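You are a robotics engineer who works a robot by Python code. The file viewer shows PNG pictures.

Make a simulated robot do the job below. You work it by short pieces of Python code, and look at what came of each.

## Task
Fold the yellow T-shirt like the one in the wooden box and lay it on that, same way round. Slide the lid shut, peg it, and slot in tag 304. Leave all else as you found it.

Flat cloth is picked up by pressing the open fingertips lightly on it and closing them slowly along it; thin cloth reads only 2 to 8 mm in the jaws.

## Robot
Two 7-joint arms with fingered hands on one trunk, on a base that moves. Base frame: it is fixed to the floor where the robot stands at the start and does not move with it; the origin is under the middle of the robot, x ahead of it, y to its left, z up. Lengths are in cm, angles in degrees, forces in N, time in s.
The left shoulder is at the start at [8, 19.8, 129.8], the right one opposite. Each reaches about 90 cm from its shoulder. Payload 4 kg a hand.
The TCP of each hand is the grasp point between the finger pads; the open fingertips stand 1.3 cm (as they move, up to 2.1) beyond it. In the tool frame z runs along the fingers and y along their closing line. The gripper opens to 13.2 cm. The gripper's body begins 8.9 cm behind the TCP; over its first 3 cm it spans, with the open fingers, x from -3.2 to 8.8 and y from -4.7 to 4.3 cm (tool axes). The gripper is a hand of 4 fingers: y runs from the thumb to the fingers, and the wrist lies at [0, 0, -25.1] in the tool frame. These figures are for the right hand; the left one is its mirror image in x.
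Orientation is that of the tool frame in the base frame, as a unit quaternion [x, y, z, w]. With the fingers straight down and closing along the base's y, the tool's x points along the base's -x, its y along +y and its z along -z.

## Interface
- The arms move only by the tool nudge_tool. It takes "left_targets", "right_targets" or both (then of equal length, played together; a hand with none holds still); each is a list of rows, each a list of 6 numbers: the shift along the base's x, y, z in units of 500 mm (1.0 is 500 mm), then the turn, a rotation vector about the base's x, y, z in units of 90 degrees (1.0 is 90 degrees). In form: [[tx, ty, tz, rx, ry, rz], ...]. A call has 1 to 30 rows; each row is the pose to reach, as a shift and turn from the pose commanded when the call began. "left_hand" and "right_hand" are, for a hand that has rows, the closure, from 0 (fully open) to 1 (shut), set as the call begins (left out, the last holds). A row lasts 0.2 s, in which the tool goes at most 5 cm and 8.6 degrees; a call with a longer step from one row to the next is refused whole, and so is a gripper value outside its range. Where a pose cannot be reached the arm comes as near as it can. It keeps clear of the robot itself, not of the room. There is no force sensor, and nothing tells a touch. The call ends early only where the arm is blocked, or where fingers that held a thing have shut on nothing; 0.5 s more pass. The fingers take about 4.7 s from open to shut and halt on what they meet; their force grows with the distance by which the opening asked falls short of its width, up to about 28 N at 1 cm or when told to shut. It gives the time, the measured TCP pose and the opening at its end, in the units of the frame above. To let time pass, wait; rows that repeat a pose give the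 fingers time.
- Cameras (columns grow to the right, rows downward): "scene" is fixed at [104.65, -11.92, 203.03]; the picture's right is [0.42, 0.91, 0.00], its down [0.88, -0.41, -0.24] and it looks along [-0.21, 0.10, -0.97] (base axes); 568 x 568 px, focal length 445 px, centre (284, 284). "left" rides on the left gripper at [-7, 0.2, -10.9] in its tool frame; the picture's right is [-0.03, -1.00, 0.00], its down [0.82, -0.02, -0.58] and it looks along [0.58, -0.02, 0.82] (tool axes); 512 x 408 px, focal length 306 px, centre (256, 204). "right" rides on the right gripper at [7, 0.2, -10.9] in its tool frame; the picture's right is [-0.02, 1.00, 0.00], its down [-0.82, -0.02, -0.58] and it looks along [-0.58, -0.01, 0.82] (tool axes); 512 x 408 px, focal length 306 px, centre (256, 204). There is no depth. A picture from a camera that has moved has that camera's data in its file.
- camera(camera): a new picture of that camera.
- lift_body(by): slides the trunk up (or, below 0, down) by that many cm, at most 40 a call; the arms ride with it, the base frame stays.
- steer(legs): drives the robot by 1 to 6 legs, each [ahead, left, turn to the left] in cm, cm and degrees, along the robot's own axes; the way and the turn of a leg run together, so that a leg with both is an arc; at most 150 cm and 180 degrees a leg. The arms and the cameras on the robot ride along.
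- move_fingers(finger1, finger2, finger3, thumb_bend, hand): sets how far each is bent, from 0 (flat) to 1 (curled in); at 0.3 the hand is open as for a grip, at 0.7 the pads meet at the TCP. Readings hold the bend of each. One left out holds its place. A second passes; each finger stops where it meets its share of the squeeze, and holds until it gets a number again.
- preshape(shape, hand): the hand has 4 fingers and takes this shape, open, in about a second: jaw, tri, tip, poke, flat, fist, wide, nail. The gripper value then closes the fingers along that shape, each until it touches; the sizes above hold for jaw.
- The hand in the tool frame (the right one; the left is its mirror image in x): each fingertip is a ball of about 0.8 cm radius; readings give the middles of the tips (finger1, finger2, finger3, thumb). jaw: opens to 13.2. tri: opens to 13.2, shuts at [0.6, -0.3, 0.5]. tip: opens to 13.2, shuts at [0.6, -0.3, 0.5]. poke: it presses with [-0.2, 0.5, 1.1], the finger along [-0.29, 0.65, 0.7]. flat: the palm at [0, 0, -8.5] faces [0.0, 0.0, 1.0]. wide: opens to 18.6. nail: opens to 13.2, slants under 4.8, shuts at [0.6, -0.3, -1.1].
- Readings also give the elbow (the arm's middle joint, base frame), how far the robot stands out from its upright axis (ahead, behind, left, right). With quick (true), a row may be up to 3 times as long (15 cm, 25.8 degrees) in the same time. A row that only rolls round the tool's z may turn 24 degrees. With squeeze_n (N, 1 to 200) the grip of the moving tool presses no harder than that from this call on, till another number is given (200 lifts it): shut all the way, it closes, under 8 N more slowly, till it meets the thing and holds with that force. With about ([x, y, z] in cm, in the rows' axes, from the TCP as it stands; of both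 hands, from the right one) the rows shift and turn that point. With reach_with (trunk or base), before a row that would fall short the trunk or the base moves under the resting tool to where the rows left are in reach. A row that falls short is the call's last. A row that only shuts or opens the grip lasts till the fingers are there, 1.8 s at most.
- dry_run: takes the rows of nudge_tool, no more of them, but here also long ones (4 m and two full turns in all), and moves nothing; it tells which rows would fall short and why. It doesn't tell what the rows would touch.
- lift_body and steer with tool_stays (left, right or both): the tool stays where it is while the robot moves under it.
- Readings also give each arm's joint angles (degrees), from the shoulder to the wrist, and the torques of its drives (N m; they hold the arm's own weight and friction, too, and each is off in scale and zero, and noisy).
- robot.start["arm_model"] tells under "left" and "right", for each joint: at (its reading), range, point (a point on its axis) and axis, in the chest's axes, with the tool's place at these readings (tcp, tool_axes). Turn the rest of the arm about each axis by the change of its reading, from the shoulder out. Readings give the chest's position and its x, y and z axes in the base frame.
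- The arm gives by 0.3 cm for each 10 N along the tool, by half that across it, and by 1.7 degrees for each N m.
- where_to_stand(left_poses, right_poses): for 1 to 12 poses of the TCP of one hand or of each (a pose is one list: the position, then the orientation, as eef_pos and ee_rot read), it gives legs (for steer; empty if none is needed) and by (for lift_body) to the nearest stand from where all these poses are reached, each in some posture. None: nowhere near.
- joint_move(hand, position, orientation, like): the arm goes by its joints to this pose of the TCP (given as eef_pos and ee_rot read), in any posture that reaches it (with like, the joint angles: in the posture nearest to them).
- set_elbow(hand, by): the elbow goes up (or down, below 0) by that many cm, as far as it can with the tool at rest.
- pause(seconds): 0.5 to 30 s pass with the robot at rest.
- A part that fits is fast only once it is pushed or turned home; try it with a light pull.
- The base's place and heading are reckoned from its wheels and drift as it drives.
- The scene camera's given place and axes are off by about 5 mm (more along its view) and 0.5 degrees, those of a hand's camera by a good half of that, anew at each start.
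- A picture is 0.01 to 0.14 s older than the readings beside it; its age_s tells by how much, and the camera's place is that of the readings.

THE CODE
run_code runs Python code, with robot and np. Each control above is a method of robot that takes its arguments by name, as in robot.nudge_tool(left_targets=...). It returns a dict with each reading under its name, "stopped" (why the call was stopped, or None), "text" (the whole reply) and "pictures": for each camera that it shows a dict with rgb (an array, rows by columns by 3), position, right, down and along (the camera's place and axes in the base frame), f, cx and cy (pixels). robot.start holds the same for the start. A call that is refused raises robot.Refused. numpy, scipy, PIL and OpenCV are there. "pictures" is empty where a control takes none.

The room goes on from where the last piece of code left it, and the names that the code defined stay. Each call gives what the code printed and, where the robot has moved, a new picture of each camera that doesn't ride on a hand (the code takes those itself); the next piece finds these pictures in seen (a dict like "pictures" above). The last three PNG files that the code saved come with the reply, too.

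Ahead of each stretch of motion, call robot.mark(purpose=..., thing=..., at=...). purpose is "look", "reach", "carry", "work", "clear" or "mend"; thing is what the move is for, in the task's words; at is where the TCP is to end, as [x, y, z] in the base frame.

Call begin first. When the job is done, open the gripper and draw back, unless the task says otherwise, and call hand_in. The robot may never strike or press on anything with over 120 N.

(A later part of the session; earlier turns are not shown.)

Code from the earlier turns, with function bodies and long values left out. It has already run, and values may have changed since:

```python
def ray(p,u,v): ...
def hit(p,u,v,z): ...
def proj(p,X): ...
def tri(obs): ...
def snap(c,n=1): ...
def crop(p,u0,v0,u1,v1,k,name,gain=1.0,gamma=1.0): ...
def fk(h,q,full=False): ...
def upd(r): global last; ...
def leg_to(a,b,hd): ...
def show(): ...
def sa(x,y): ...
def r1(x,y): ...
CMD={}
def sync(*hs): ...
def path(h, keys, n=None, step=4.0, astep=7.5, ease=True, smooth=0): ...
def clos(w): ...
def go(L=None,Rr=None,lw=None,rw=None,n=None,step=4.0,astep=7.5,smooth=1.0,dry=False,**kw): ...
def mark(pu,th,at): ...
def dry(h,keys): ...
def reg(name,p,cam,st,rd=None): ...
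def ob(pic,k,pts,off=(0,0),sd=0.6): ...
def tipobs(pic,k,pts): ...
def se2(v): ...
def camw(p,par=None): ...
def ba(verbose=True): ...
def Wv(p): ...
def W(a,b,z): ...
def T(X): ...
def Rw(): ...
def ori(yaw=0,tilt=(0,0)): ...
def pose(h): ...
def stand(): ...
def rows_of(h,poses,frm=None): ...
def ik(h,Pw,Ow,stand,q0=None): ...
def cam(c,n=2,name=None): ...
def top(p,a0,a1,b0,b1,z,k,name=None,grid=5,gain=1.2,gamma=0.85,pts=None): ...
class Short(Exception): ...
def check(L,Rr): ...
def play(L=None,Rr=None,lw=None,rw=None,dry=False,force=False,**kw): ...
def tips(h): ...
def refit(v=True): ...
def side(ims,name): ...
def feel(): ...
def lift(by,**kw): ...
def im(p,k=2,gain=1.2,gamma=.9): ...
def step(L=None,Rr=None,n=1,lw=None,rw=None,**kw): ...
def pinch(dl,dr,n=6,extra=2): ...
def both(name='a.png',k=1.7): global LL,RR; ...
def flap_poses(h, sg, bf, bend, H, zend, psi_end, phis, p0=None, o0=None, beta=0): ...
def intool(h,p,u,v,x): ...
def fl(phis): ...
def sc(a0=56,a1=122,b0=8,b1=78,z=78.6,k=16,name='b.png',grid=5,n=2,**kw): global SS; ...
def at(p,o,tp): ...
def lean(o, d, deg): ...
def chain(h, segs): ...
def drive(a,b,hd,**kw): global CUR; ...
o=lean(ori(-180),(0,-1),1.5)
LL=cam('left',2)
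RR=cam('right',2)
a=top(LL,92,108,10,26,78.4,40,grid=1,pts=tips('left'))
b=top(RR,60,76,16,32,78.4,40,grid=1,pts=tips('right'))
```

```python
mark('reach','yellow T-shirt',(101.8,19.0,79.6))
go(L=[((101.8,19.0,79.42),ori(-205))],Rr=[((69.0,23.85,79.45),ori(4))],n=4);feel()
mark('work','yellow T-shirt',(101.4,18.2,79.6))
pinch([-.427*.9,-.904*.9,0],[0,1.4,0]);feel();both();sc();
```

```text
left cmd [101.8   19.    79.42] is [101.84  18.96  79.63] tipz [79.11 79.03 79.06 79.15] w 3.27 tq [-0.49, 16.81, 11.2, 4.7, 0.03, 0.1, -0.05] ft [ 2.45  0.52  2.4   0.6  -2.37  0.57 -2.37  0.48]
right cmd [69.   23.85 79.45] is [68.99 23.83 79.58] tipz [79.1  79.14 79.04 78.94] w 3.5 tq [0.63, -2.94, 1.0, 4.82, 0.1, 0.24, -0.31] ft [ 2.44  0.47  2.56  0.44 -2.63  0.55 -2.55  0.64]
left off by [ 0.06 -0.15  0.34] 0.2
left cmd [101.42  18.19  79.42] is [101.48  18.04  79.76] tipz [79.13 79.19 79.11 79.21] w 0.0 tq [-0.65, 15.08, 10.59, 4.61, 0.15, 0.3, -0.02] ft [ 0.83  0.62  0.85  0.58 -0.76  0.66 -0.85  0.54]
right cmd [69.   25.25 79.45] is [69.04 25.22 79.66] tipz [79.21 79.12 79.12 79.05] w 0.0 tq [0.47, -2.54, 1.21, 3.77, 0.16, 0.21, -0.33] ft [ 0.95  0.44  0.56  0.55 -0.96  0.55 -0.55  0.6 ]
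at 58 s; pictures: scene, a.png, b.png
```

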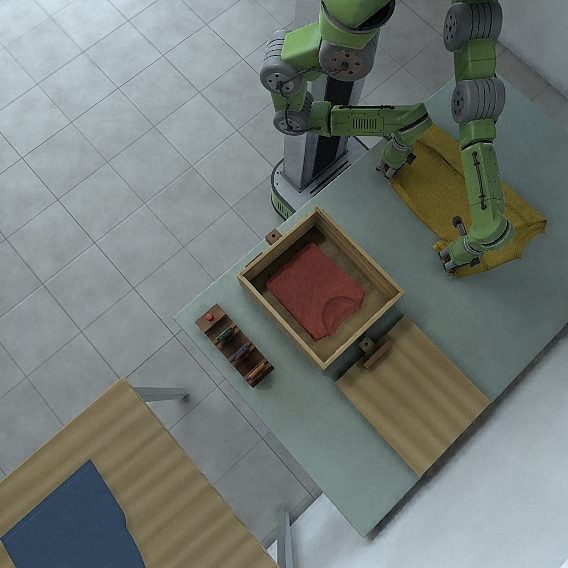

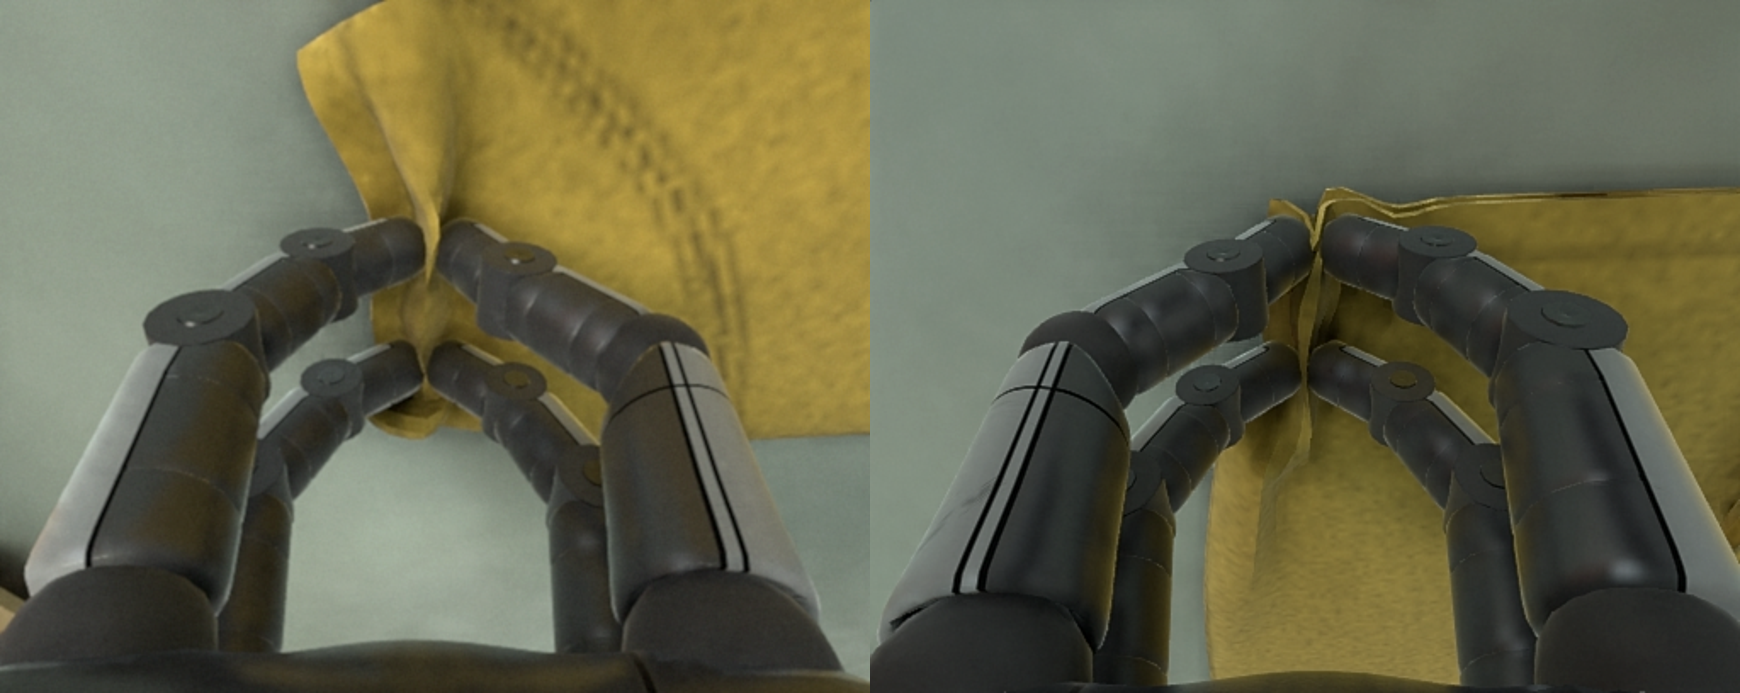

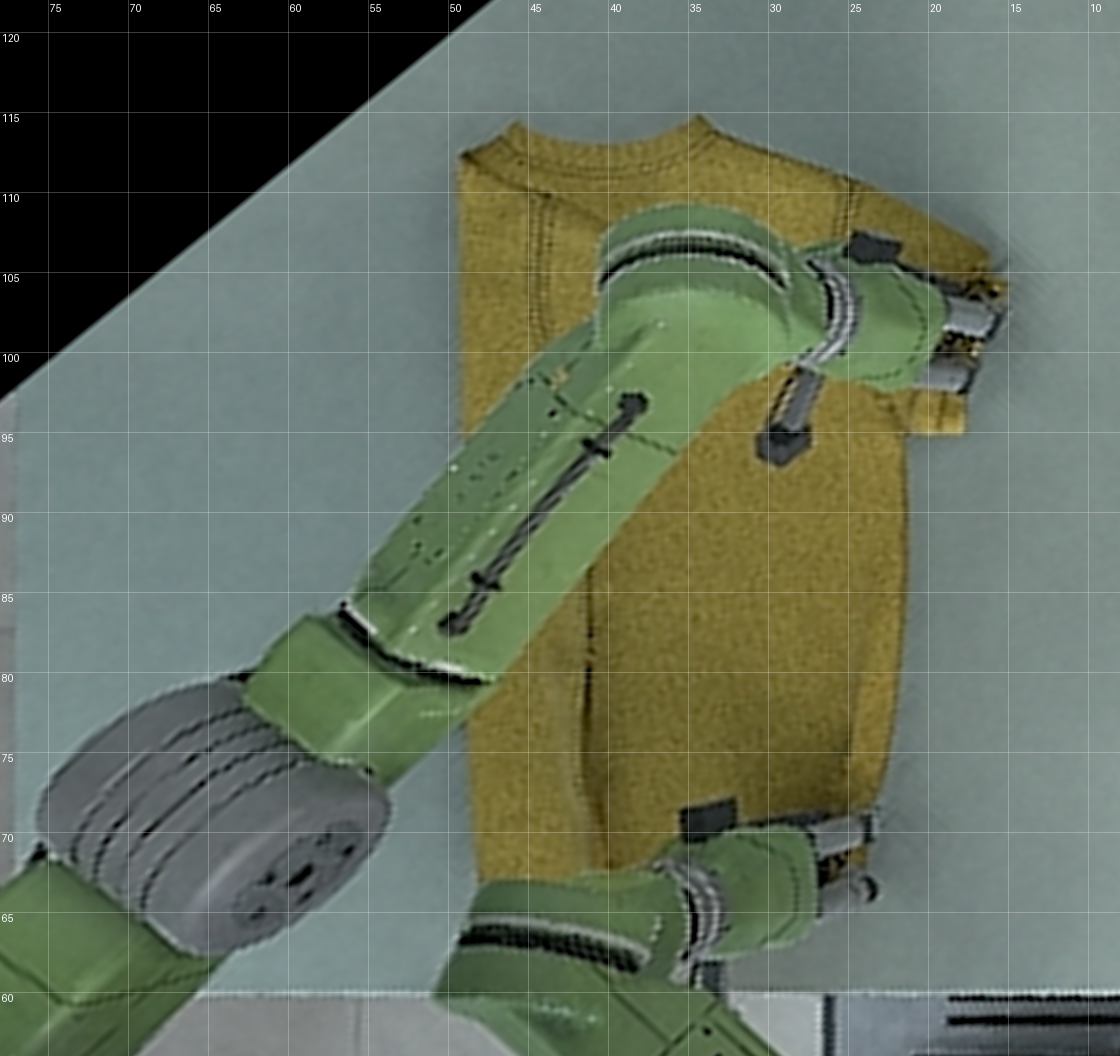

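```python
G1={h:CMD[h] for h in CMD}
def fl(phis): return (flap_poses('left',-1,29.4,38.1,7.3,81.3,-70,phis,*G1['left'],beta=25),flap_poses('right',-1,28.6,31.6,2.6,80.3,-90,phis,*G1['right']))
phis=np.r_[4,np.arange(12,172,9.8),175,179,180]
L,Rr_=fl(phis)
mark('work','yellow T-shirt',L[-1][0])
play(L,Rr_);show();both();sc();
a=top(LL,88,118,24,52,78.9,28,grid=2,pts=tips('left'));b=top(RR,60,90,22,50,78.9,28,grid=2,pts=tips('right'));side([a,b],'c.png')
```

```text
t 62.8 stand [ 44.96  33.46   0.34 126.26]
left [101.33  38.24  81.89] w 0.0 q [-9.9, -0.2, 48.1, 57.6, 54.3, -114.6, -14.8] bend [0.7, 0.7, 0.71, 0.7]
right [68.98 31.6  80.89] w 0.0 q [-48.1, -50.3, 60.2, 98.9, 53.6, -140.0, 8.2] bend [0.69, 0.71, 0.69, 0.7]
at 63 s; pictures: scene, a.png, b.png, c.png
```

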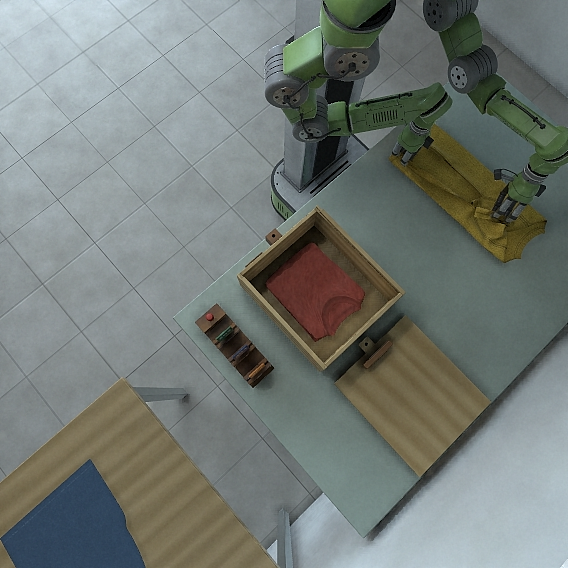

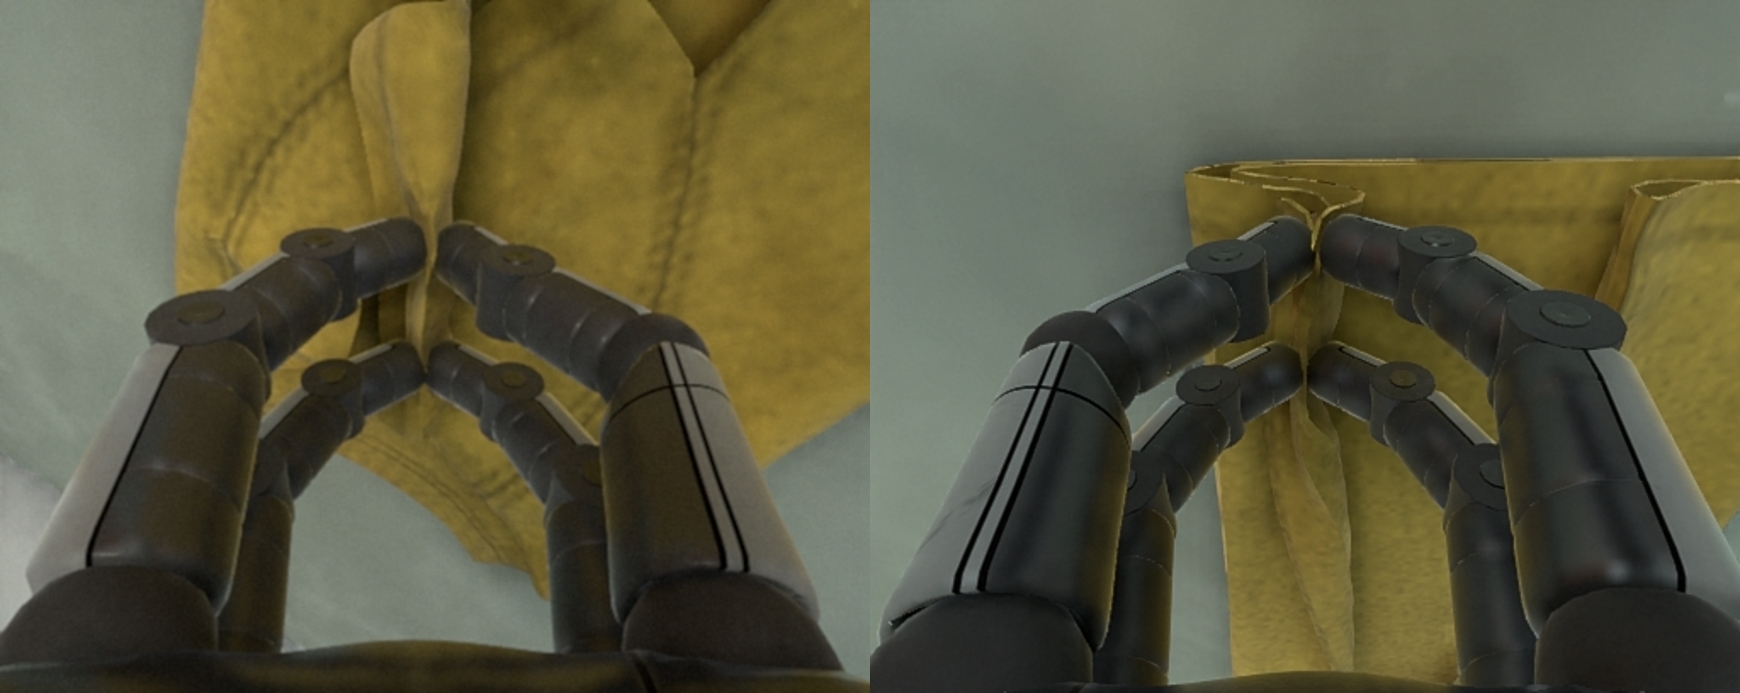

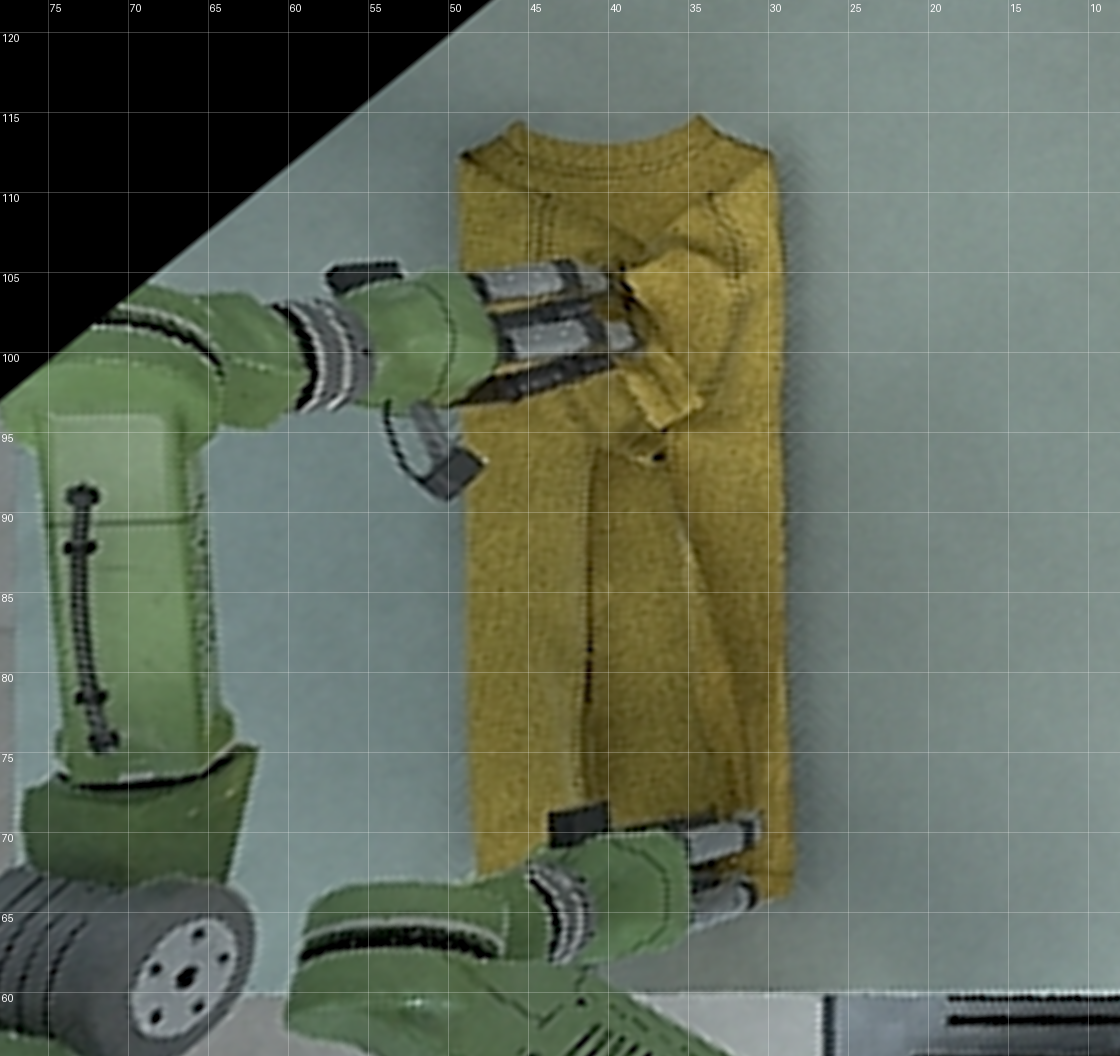

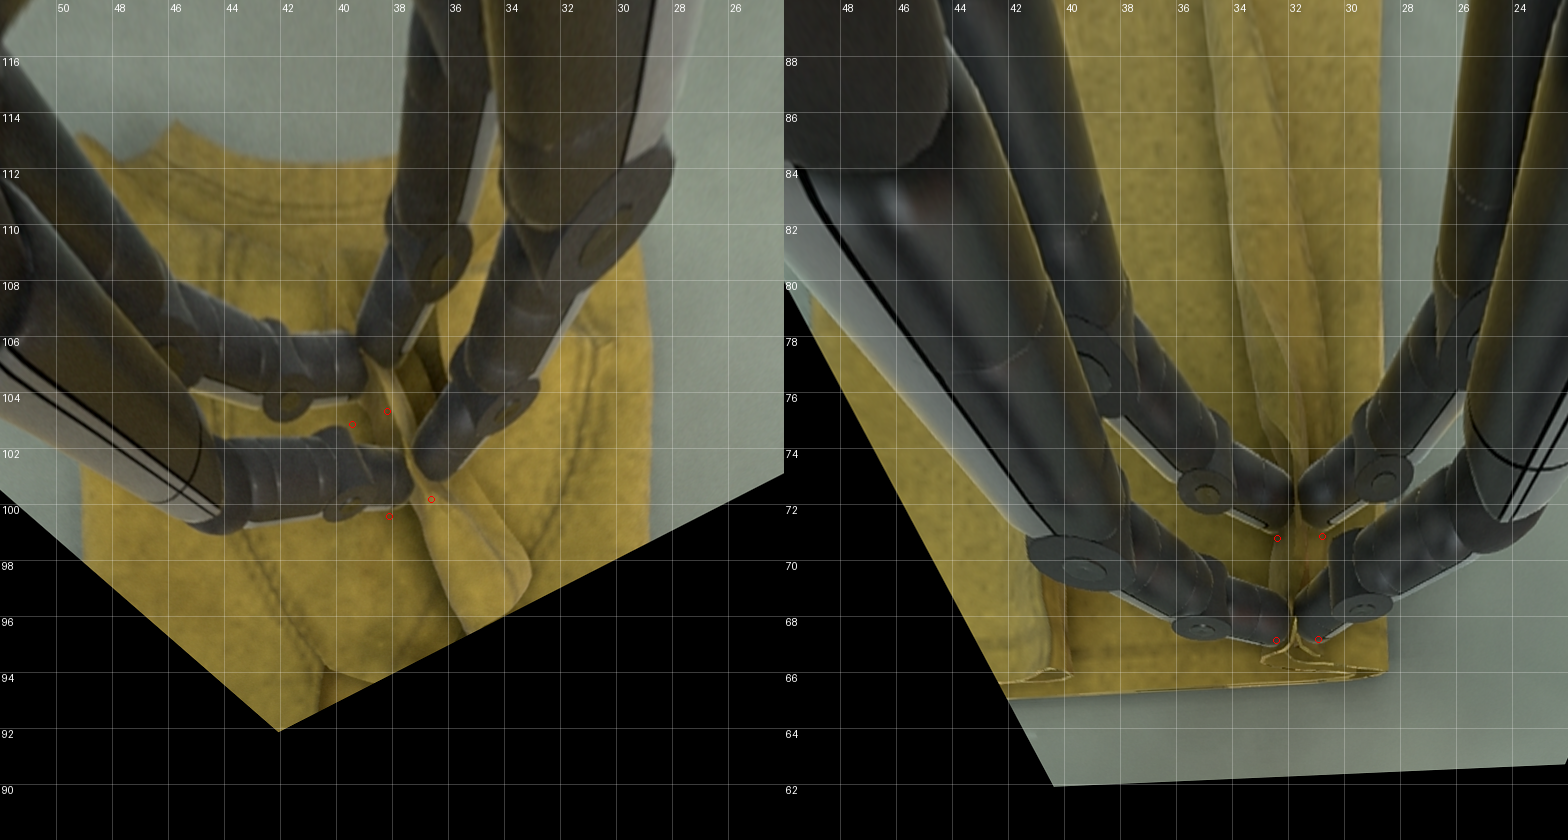

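```python
mark('work','yellow T-shirt',(101.1,39.5,81.9))
oL=lean(ori(-155),(.42,-.9),8);oR=lean(ori(2),(0,-1),14)
go(L=[((101.1,39.4,81.9),ori(-155))],Rr=[((69,31.8,80.9),lean(ori(3),(0,-1),5))],n=4)
mark('clear','yellow T-shirt',(101.1,39.5,81.9))
go(L=[((101.1,39.4,81.7),oL)],Rr=[((69,32.1,81.2),oR)],n=7,lw=5,rw=3.6)
both();sc();print(tips('left'),tips('right'))
a=top(LL,88,118,24,52,80,28,grid=2,pts=tips('left'));b=top(RR,60,90,22,50,80,28,grid=2,pts=tips('right'));side([a,b],'c.png')
```

```text
[[100.8   35.64  80.8 ]
 [104.06  37.22  80.75]
 [101.35  43.08  81.75]
 [ 98.1   41.54  81.7 ]] [[67.06 34.55 81.25]
 [70.78 34.82 81.28]
 [70.92 29.72 80.06]
 [67.28 29.6  80.1 ]]
at 66 s; pictures: scene, a.png, b.png, c.png
```

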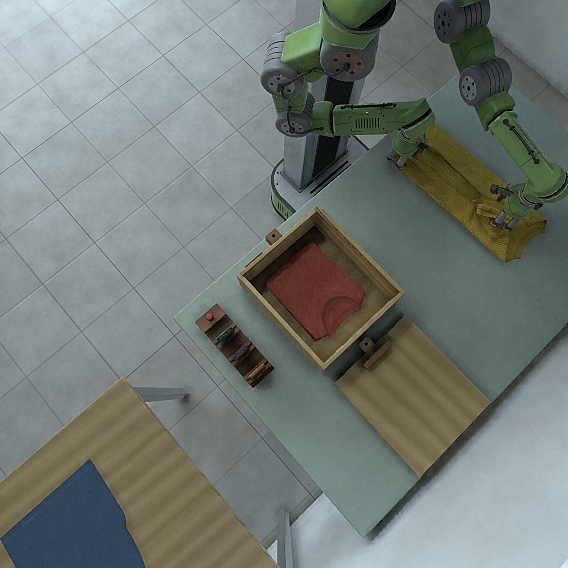

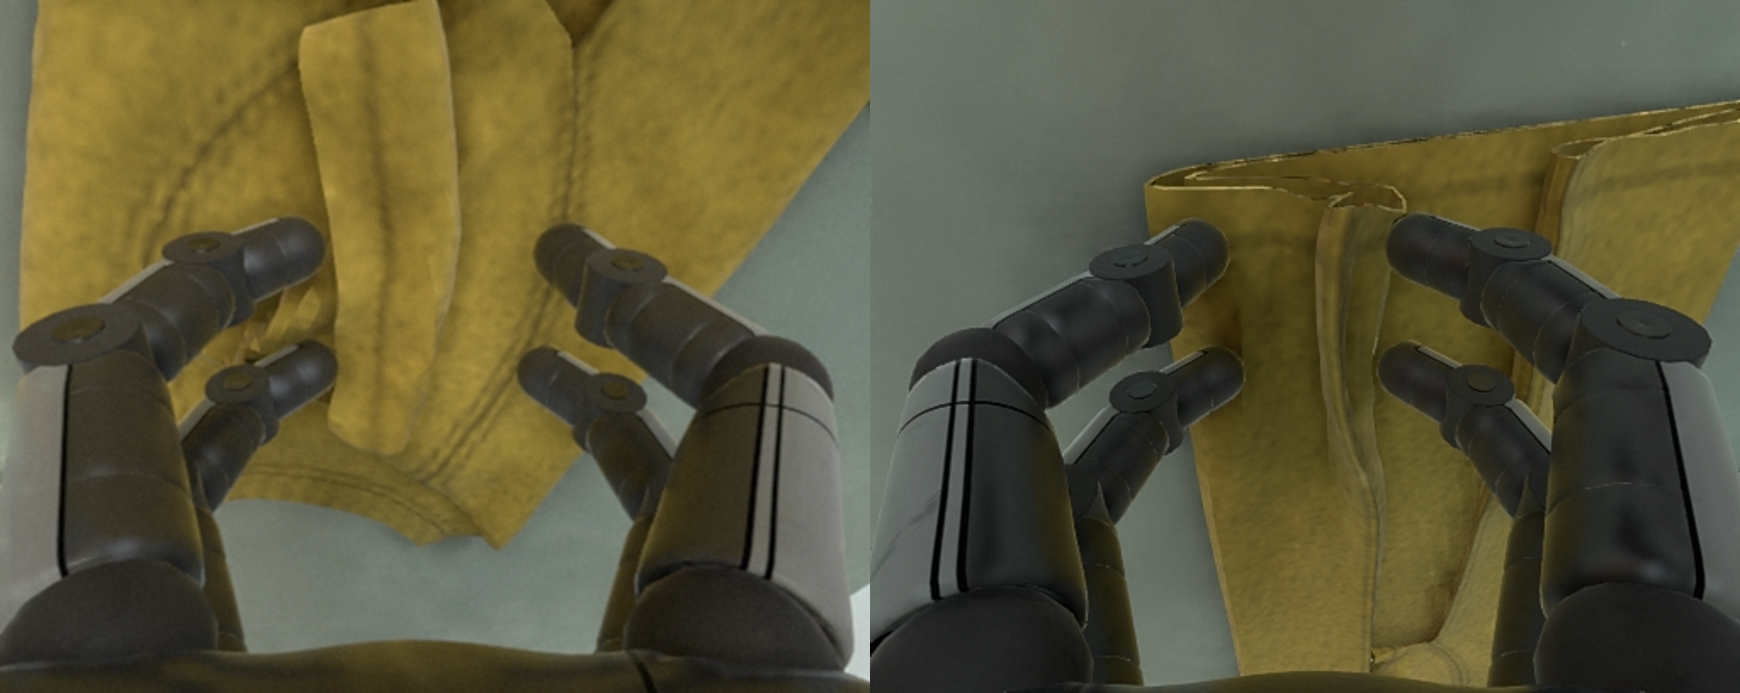

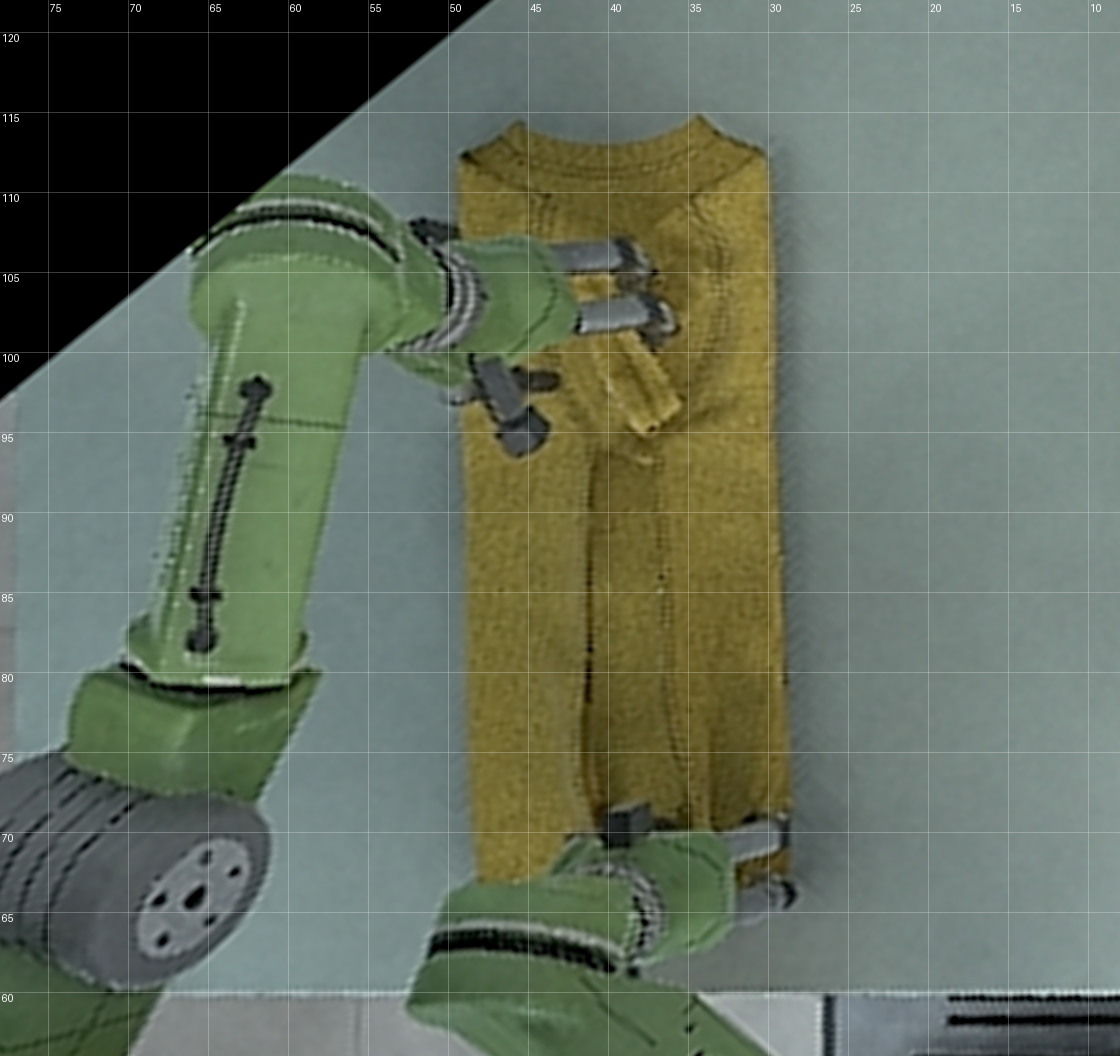

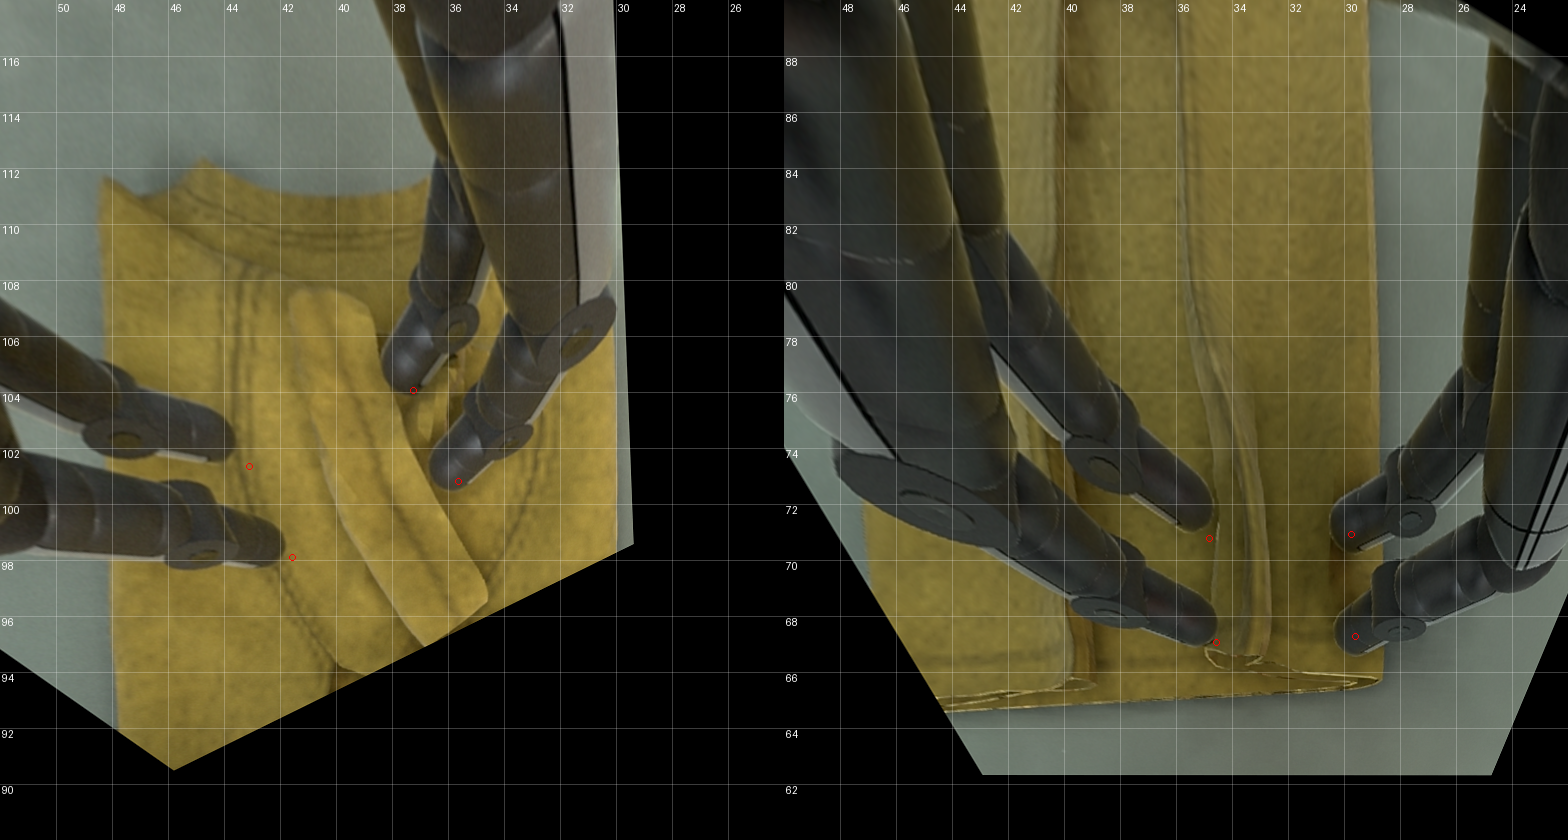

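```python
tL=[0,3.25,.53];tR=[0,-2.6,.53]
d=np.array([-.27,.96,0]);c=np.array([102.4,36.2,80.15])
KL=[at(c,oL,tL),at(c+3.5*d,oL,tL),at(c+7.5*d+[0,0,.4],oL,tL),at(c+9*d+[0,0,5],oL,tL)]
KR=[at((69,30.2,80.05),oR,tR),at((69,33.5,79.95),oR,tR),at((69,36.6,80.2),oR,tR),at((69,37,84),oR,tR)]
L=chain('left',[(KL[:1],2),(KL[1:3],8),(KL[3:],3)]);Rr_=chain('right',[(KR[:1],2),(KR[1:3],8),(KR[3:],3)])
mark('work','yellow T-shirt',L[-1][0])
play(L,Rr_);show();both();sc();
```

```text
t 69.3 stand [ 44.96  33.46   0.34 126.25]
left [98.65 47.73 86.17] w 5.15 q [-11.1, 2.7, 62.7, 41.5, 50.7, -144.6, 0.9] bend [0.55, 0.55, 0.55, 0.54]
right [68.91 39.35 85.13] w 3.7 q [-50.9, -47.1, 62.6, 100.3, 56.7, -131.7, 10.4] bend [0.59, 0.59, 0.59, 0.59]
at 69 s; pictures: scene, a.png, b.png
```

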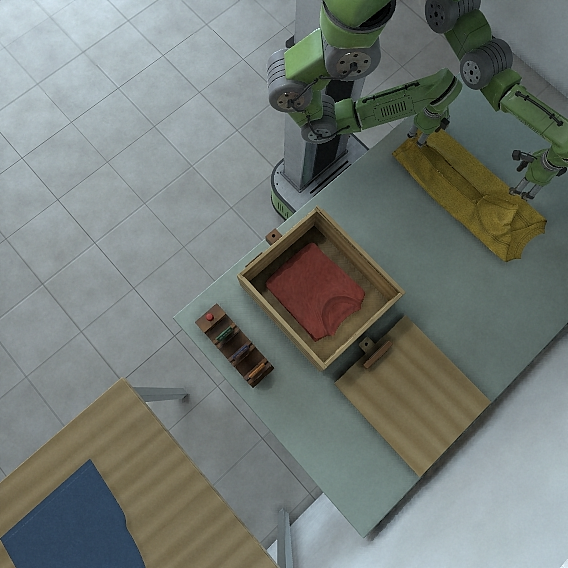

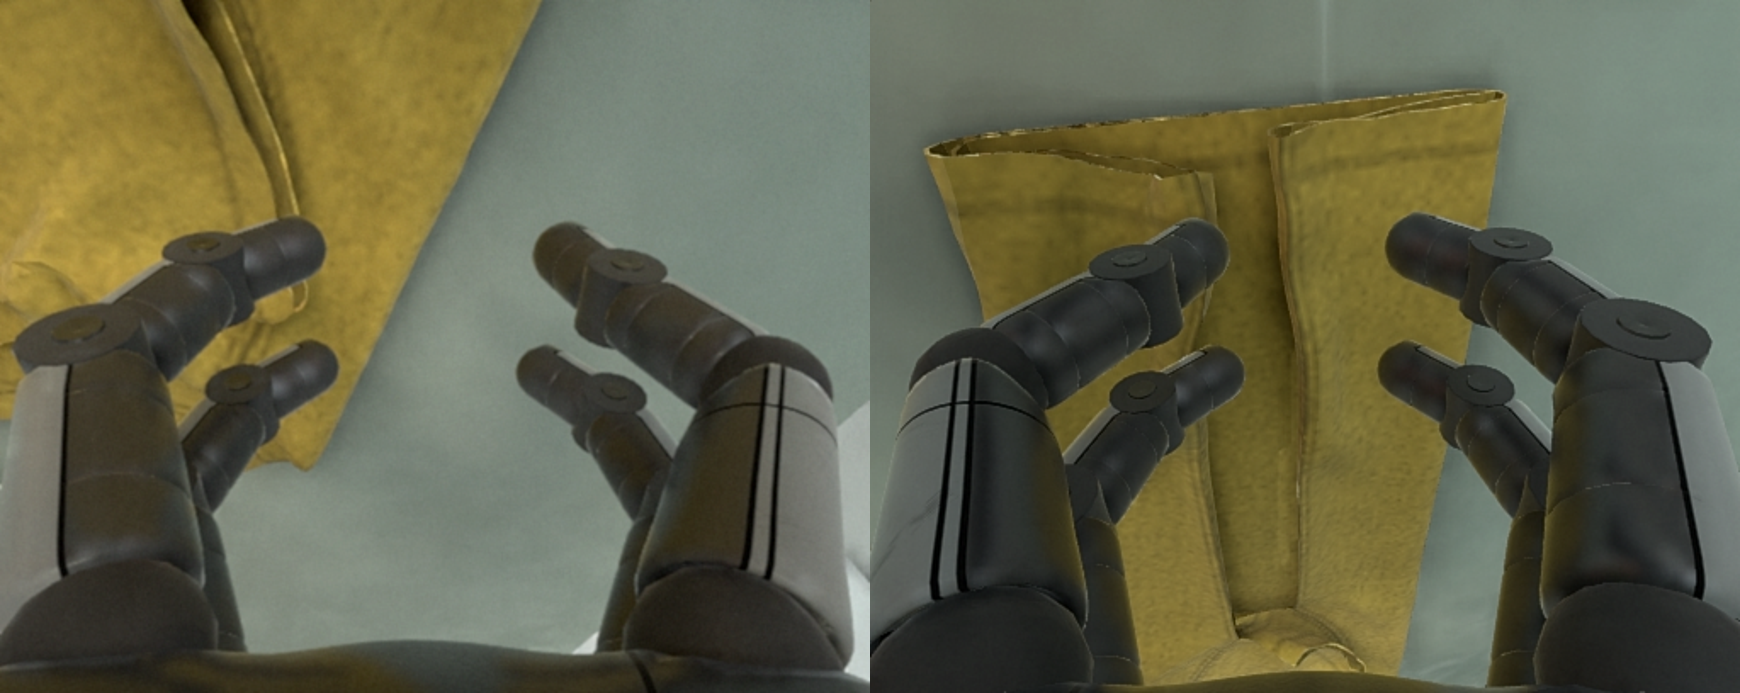

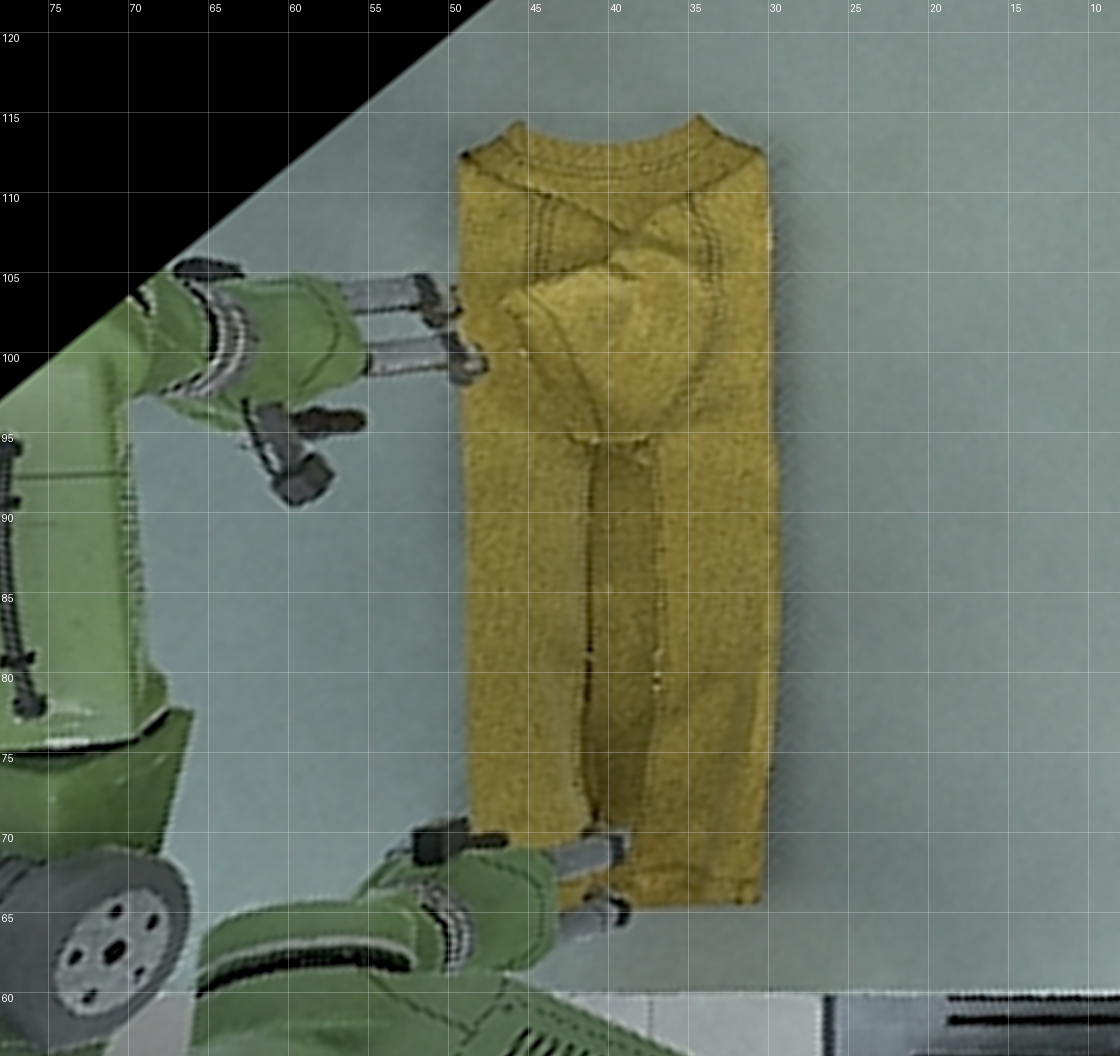

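```python
top(RR,62,82,26,52,78.9,36,'a.png',grid=1)
KL=[((84,51,86),ori(-215)),((68.2,46.3,82.5),ori(-270))];KR=[((68.5,34,84.5),ori(45)),((68.4,32.5,82.5),ori(90))]
go(L=KL,Rr=KR,dry=True)
arc=[(68.3,79.9),(69.7,79.9),(72,83),(82,91.6),(90,92.6),(99,90),(104,85.6),(105.5,82.6)]
for sp in [0,1]:
    go(L=KL+[((a,46.3+sp,z),ori(-270)) for a,z in arc],Rr=KR+[((a,32.5-sp,z),ori(90)) for a,z in arc],dry=True)
```

```text
19 rows: every row is in reach
33 rows: every row is in reach
33 rows: every row is in reach
at 69 s; pictures: scene, a.png
```

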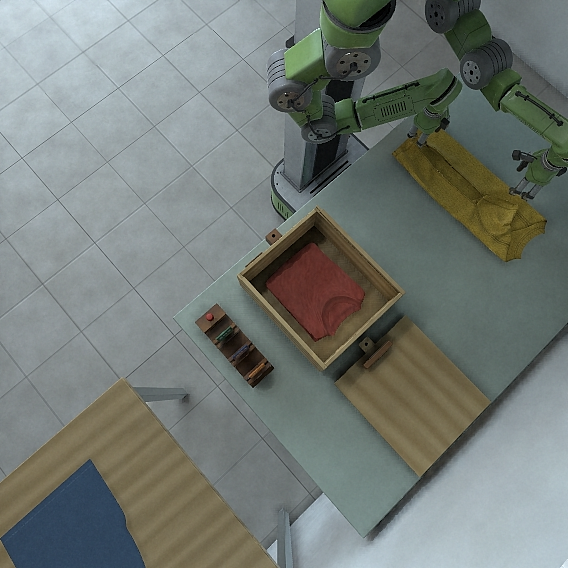

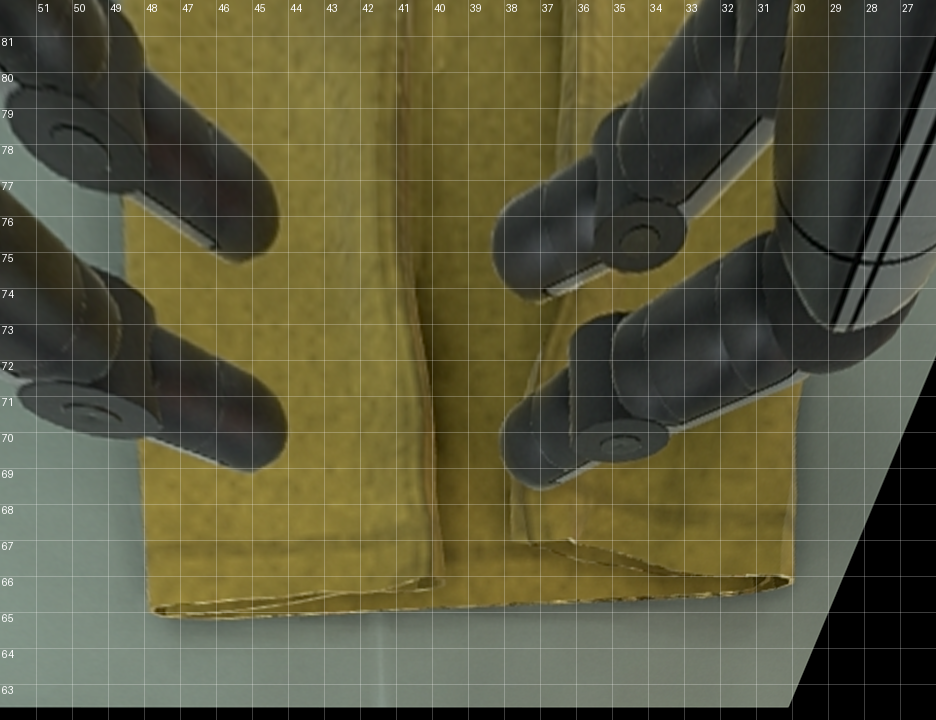

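```python
KL=[((84,51,86),ori(-215)),((68.1,45.9,82.5),ori(-268))];KR=[((68.5,33,84.5),ori(45)),((68.6,32.3,82.5),ori(92))]
mark('reach','yellow T-shirt',(68.1,45.9,79.8))
go(L=KL,Rr=KR,lw=3.4,rw=3.4,smooth=2);feel()
LL=cam('left',2);RR=cam('right',2)
a=top(LL,60,76,38,54,78.6,40,grid=1,pts=tips('left'));b=top(RR,60,76,24,40,78.6,40,grid=1,pts=tips('right'));side([a,b],'a.png');side([im(LL,1.7),im(RR,1.7)],'b.png')
```

```text
left cmd [68.1 45.9 82.5] is [68.08 45.88 82.59] tipz [82.11 82.04 82.05 82.03] w 3.3 tq [-0.75, -1.48, 7.18, 5.78, 0.04, 0.07, -0.02] ft [ 2.47  0.47  2.52  0.56 -2.46  0.55 -2.49  0.55]
right cmd [68.6 32.3 82.5] is [68.61 32.25 82.48] tipz [81.97 81.94 82.03 81.92] w 3.42 tq [-0.17, 0.44, 3.15, 4.92, 0.03, 0.21, -0.34] ft [ 2.54  0.5   2.51  0.56 -2.46  0.46 -2.52  0.54]
at 74 s; pictures: scene, a.png, b.png
```

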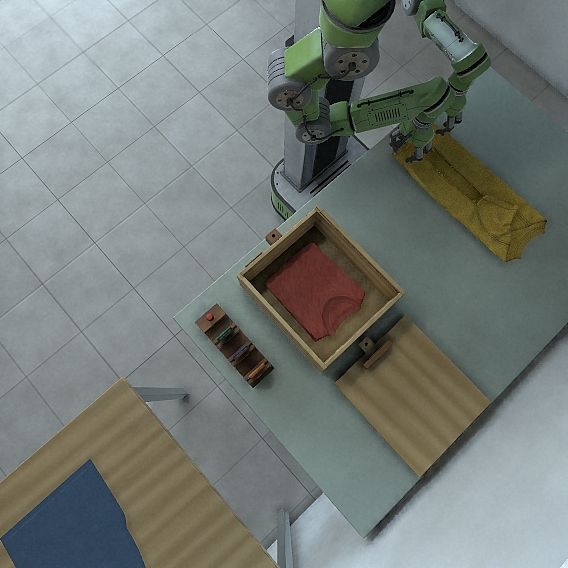

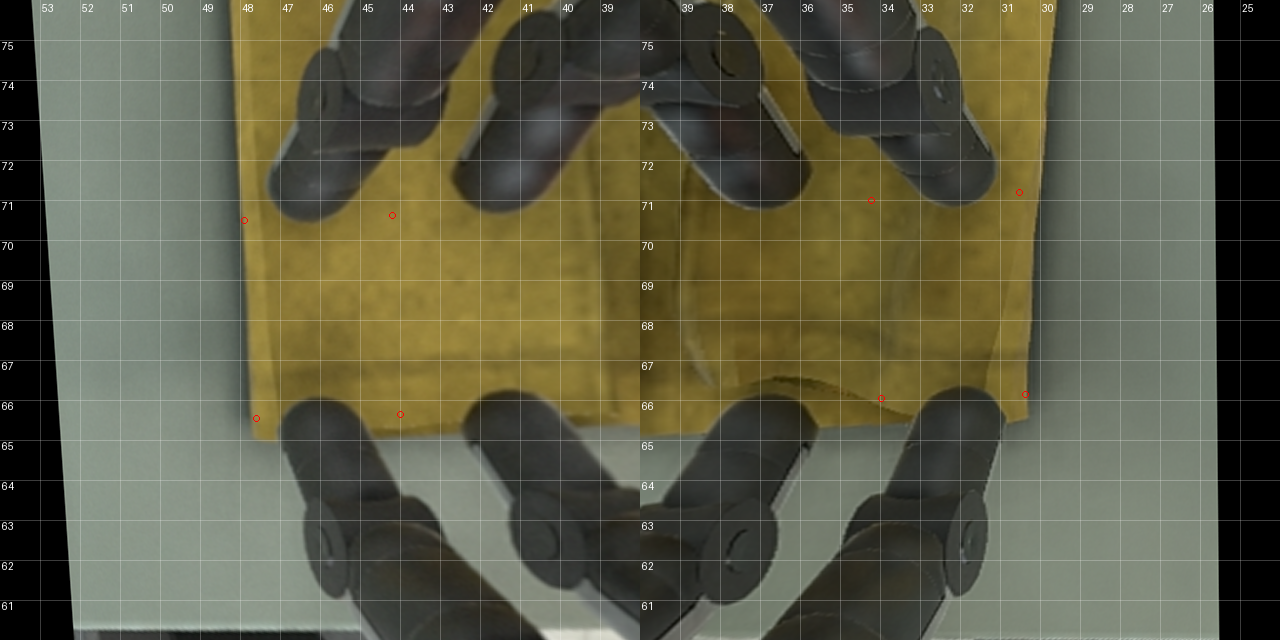

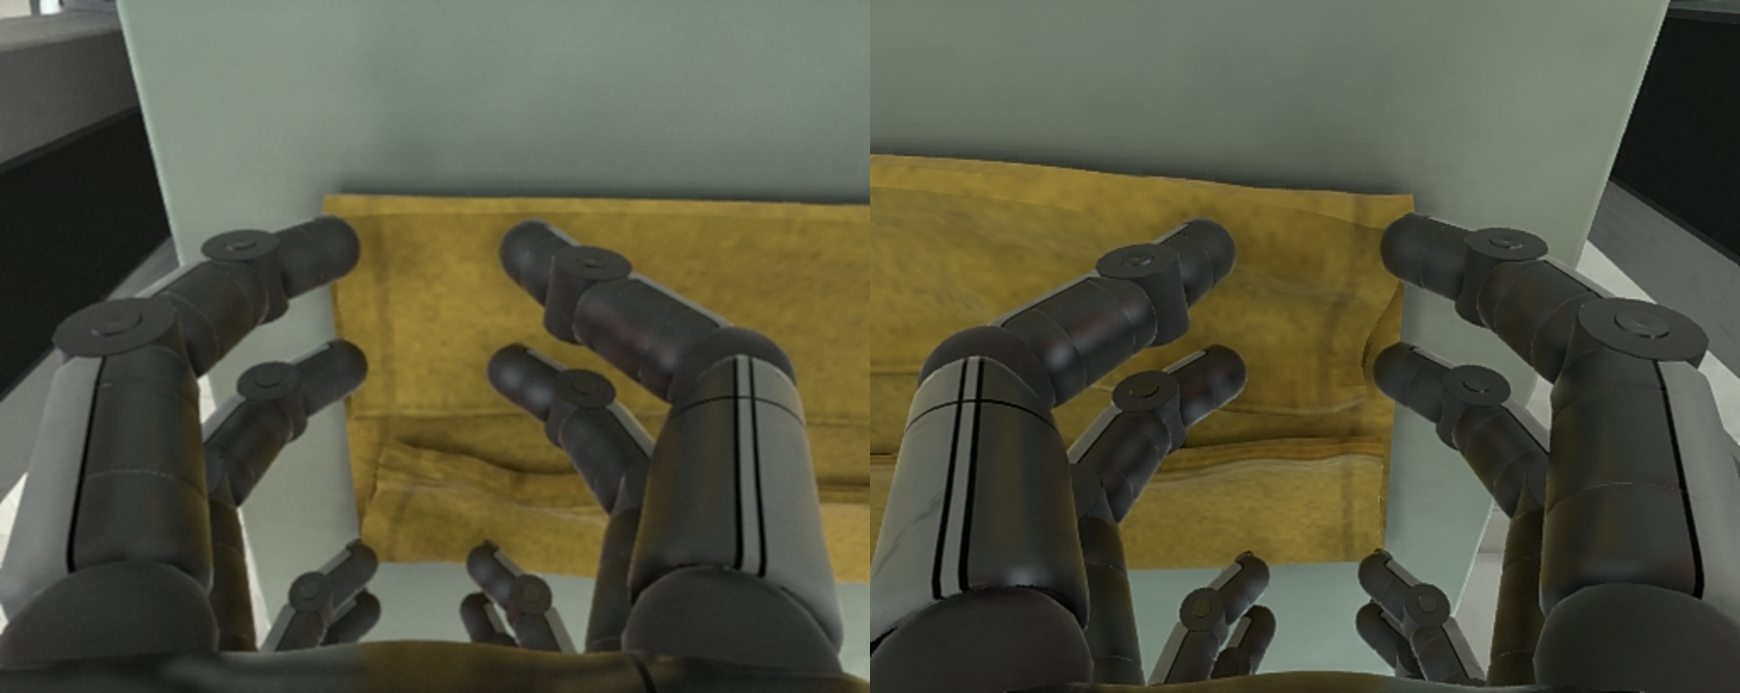

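```python
mark('reach','yellow T-shirt',(68.2,45.5,79.8))
go(L=[((68.2,45.5,79.55),ori(-268))],Rr=[((68.7,32.7,79.62),ori(92))],n=5);feel()
mark('work','yellow T-shirt',(69.6,45.5,79.8))
pinch([1.4,0,0],[1.4,0,0]);feel();both();sc();
```

```text
left cmd [68.2  45.5  79.55] is [68.2  45.44 79.8 ] tipz [79.32 79.32 79.26 79.24] w 3.35 tq [-0.2, -1.37, 4.89, 4.21, 0.17, 0.31, 0.01] ft [ 2.47  0.47  2.38  0.49 -2.46  0.55 -2.49  0.55]
right cmd [68.7  32.7  79.62] is [68.74 32.66 79.77] tipz [79.26 79.22 79.32 79.22] w 3.4 tq [-0.77, -1.14, 1.66, 4.49, 0.25, 0.39, -0.28] ft [ 2.54  0.5   2.51  0.56 -2.46  0.46 -2.52  0.54]
left off by [ 0.05 -0.07  0.32] 0.4
left cmd [69.6  45.5  79.55] is [69.65 45.43 79.87] tipz [79.18 79.37 79.22 79.27] w 0.0 tq [-1.05, -1.61, 4.86, 3.44, -0.01, 0.04, -0.03] ft [ 1.1   0.68  1.41  0.51 -0.52  0.66 -0.68  0.59]
right cmd [70.1  32.7  79.62] is [70.14 32.74 79.87] tipz [79.28 79.3  79.38 79.28] w 0.0 tq [-0.17, -0.58, 1.84, 3.55, 0.01, 0.14, -0.3] ft [ 1.02  0.57  0.97  0.59 -0.8   0.51 -0.62  0.57]
at 78 s; pictures: scene, a.png, b.png
```

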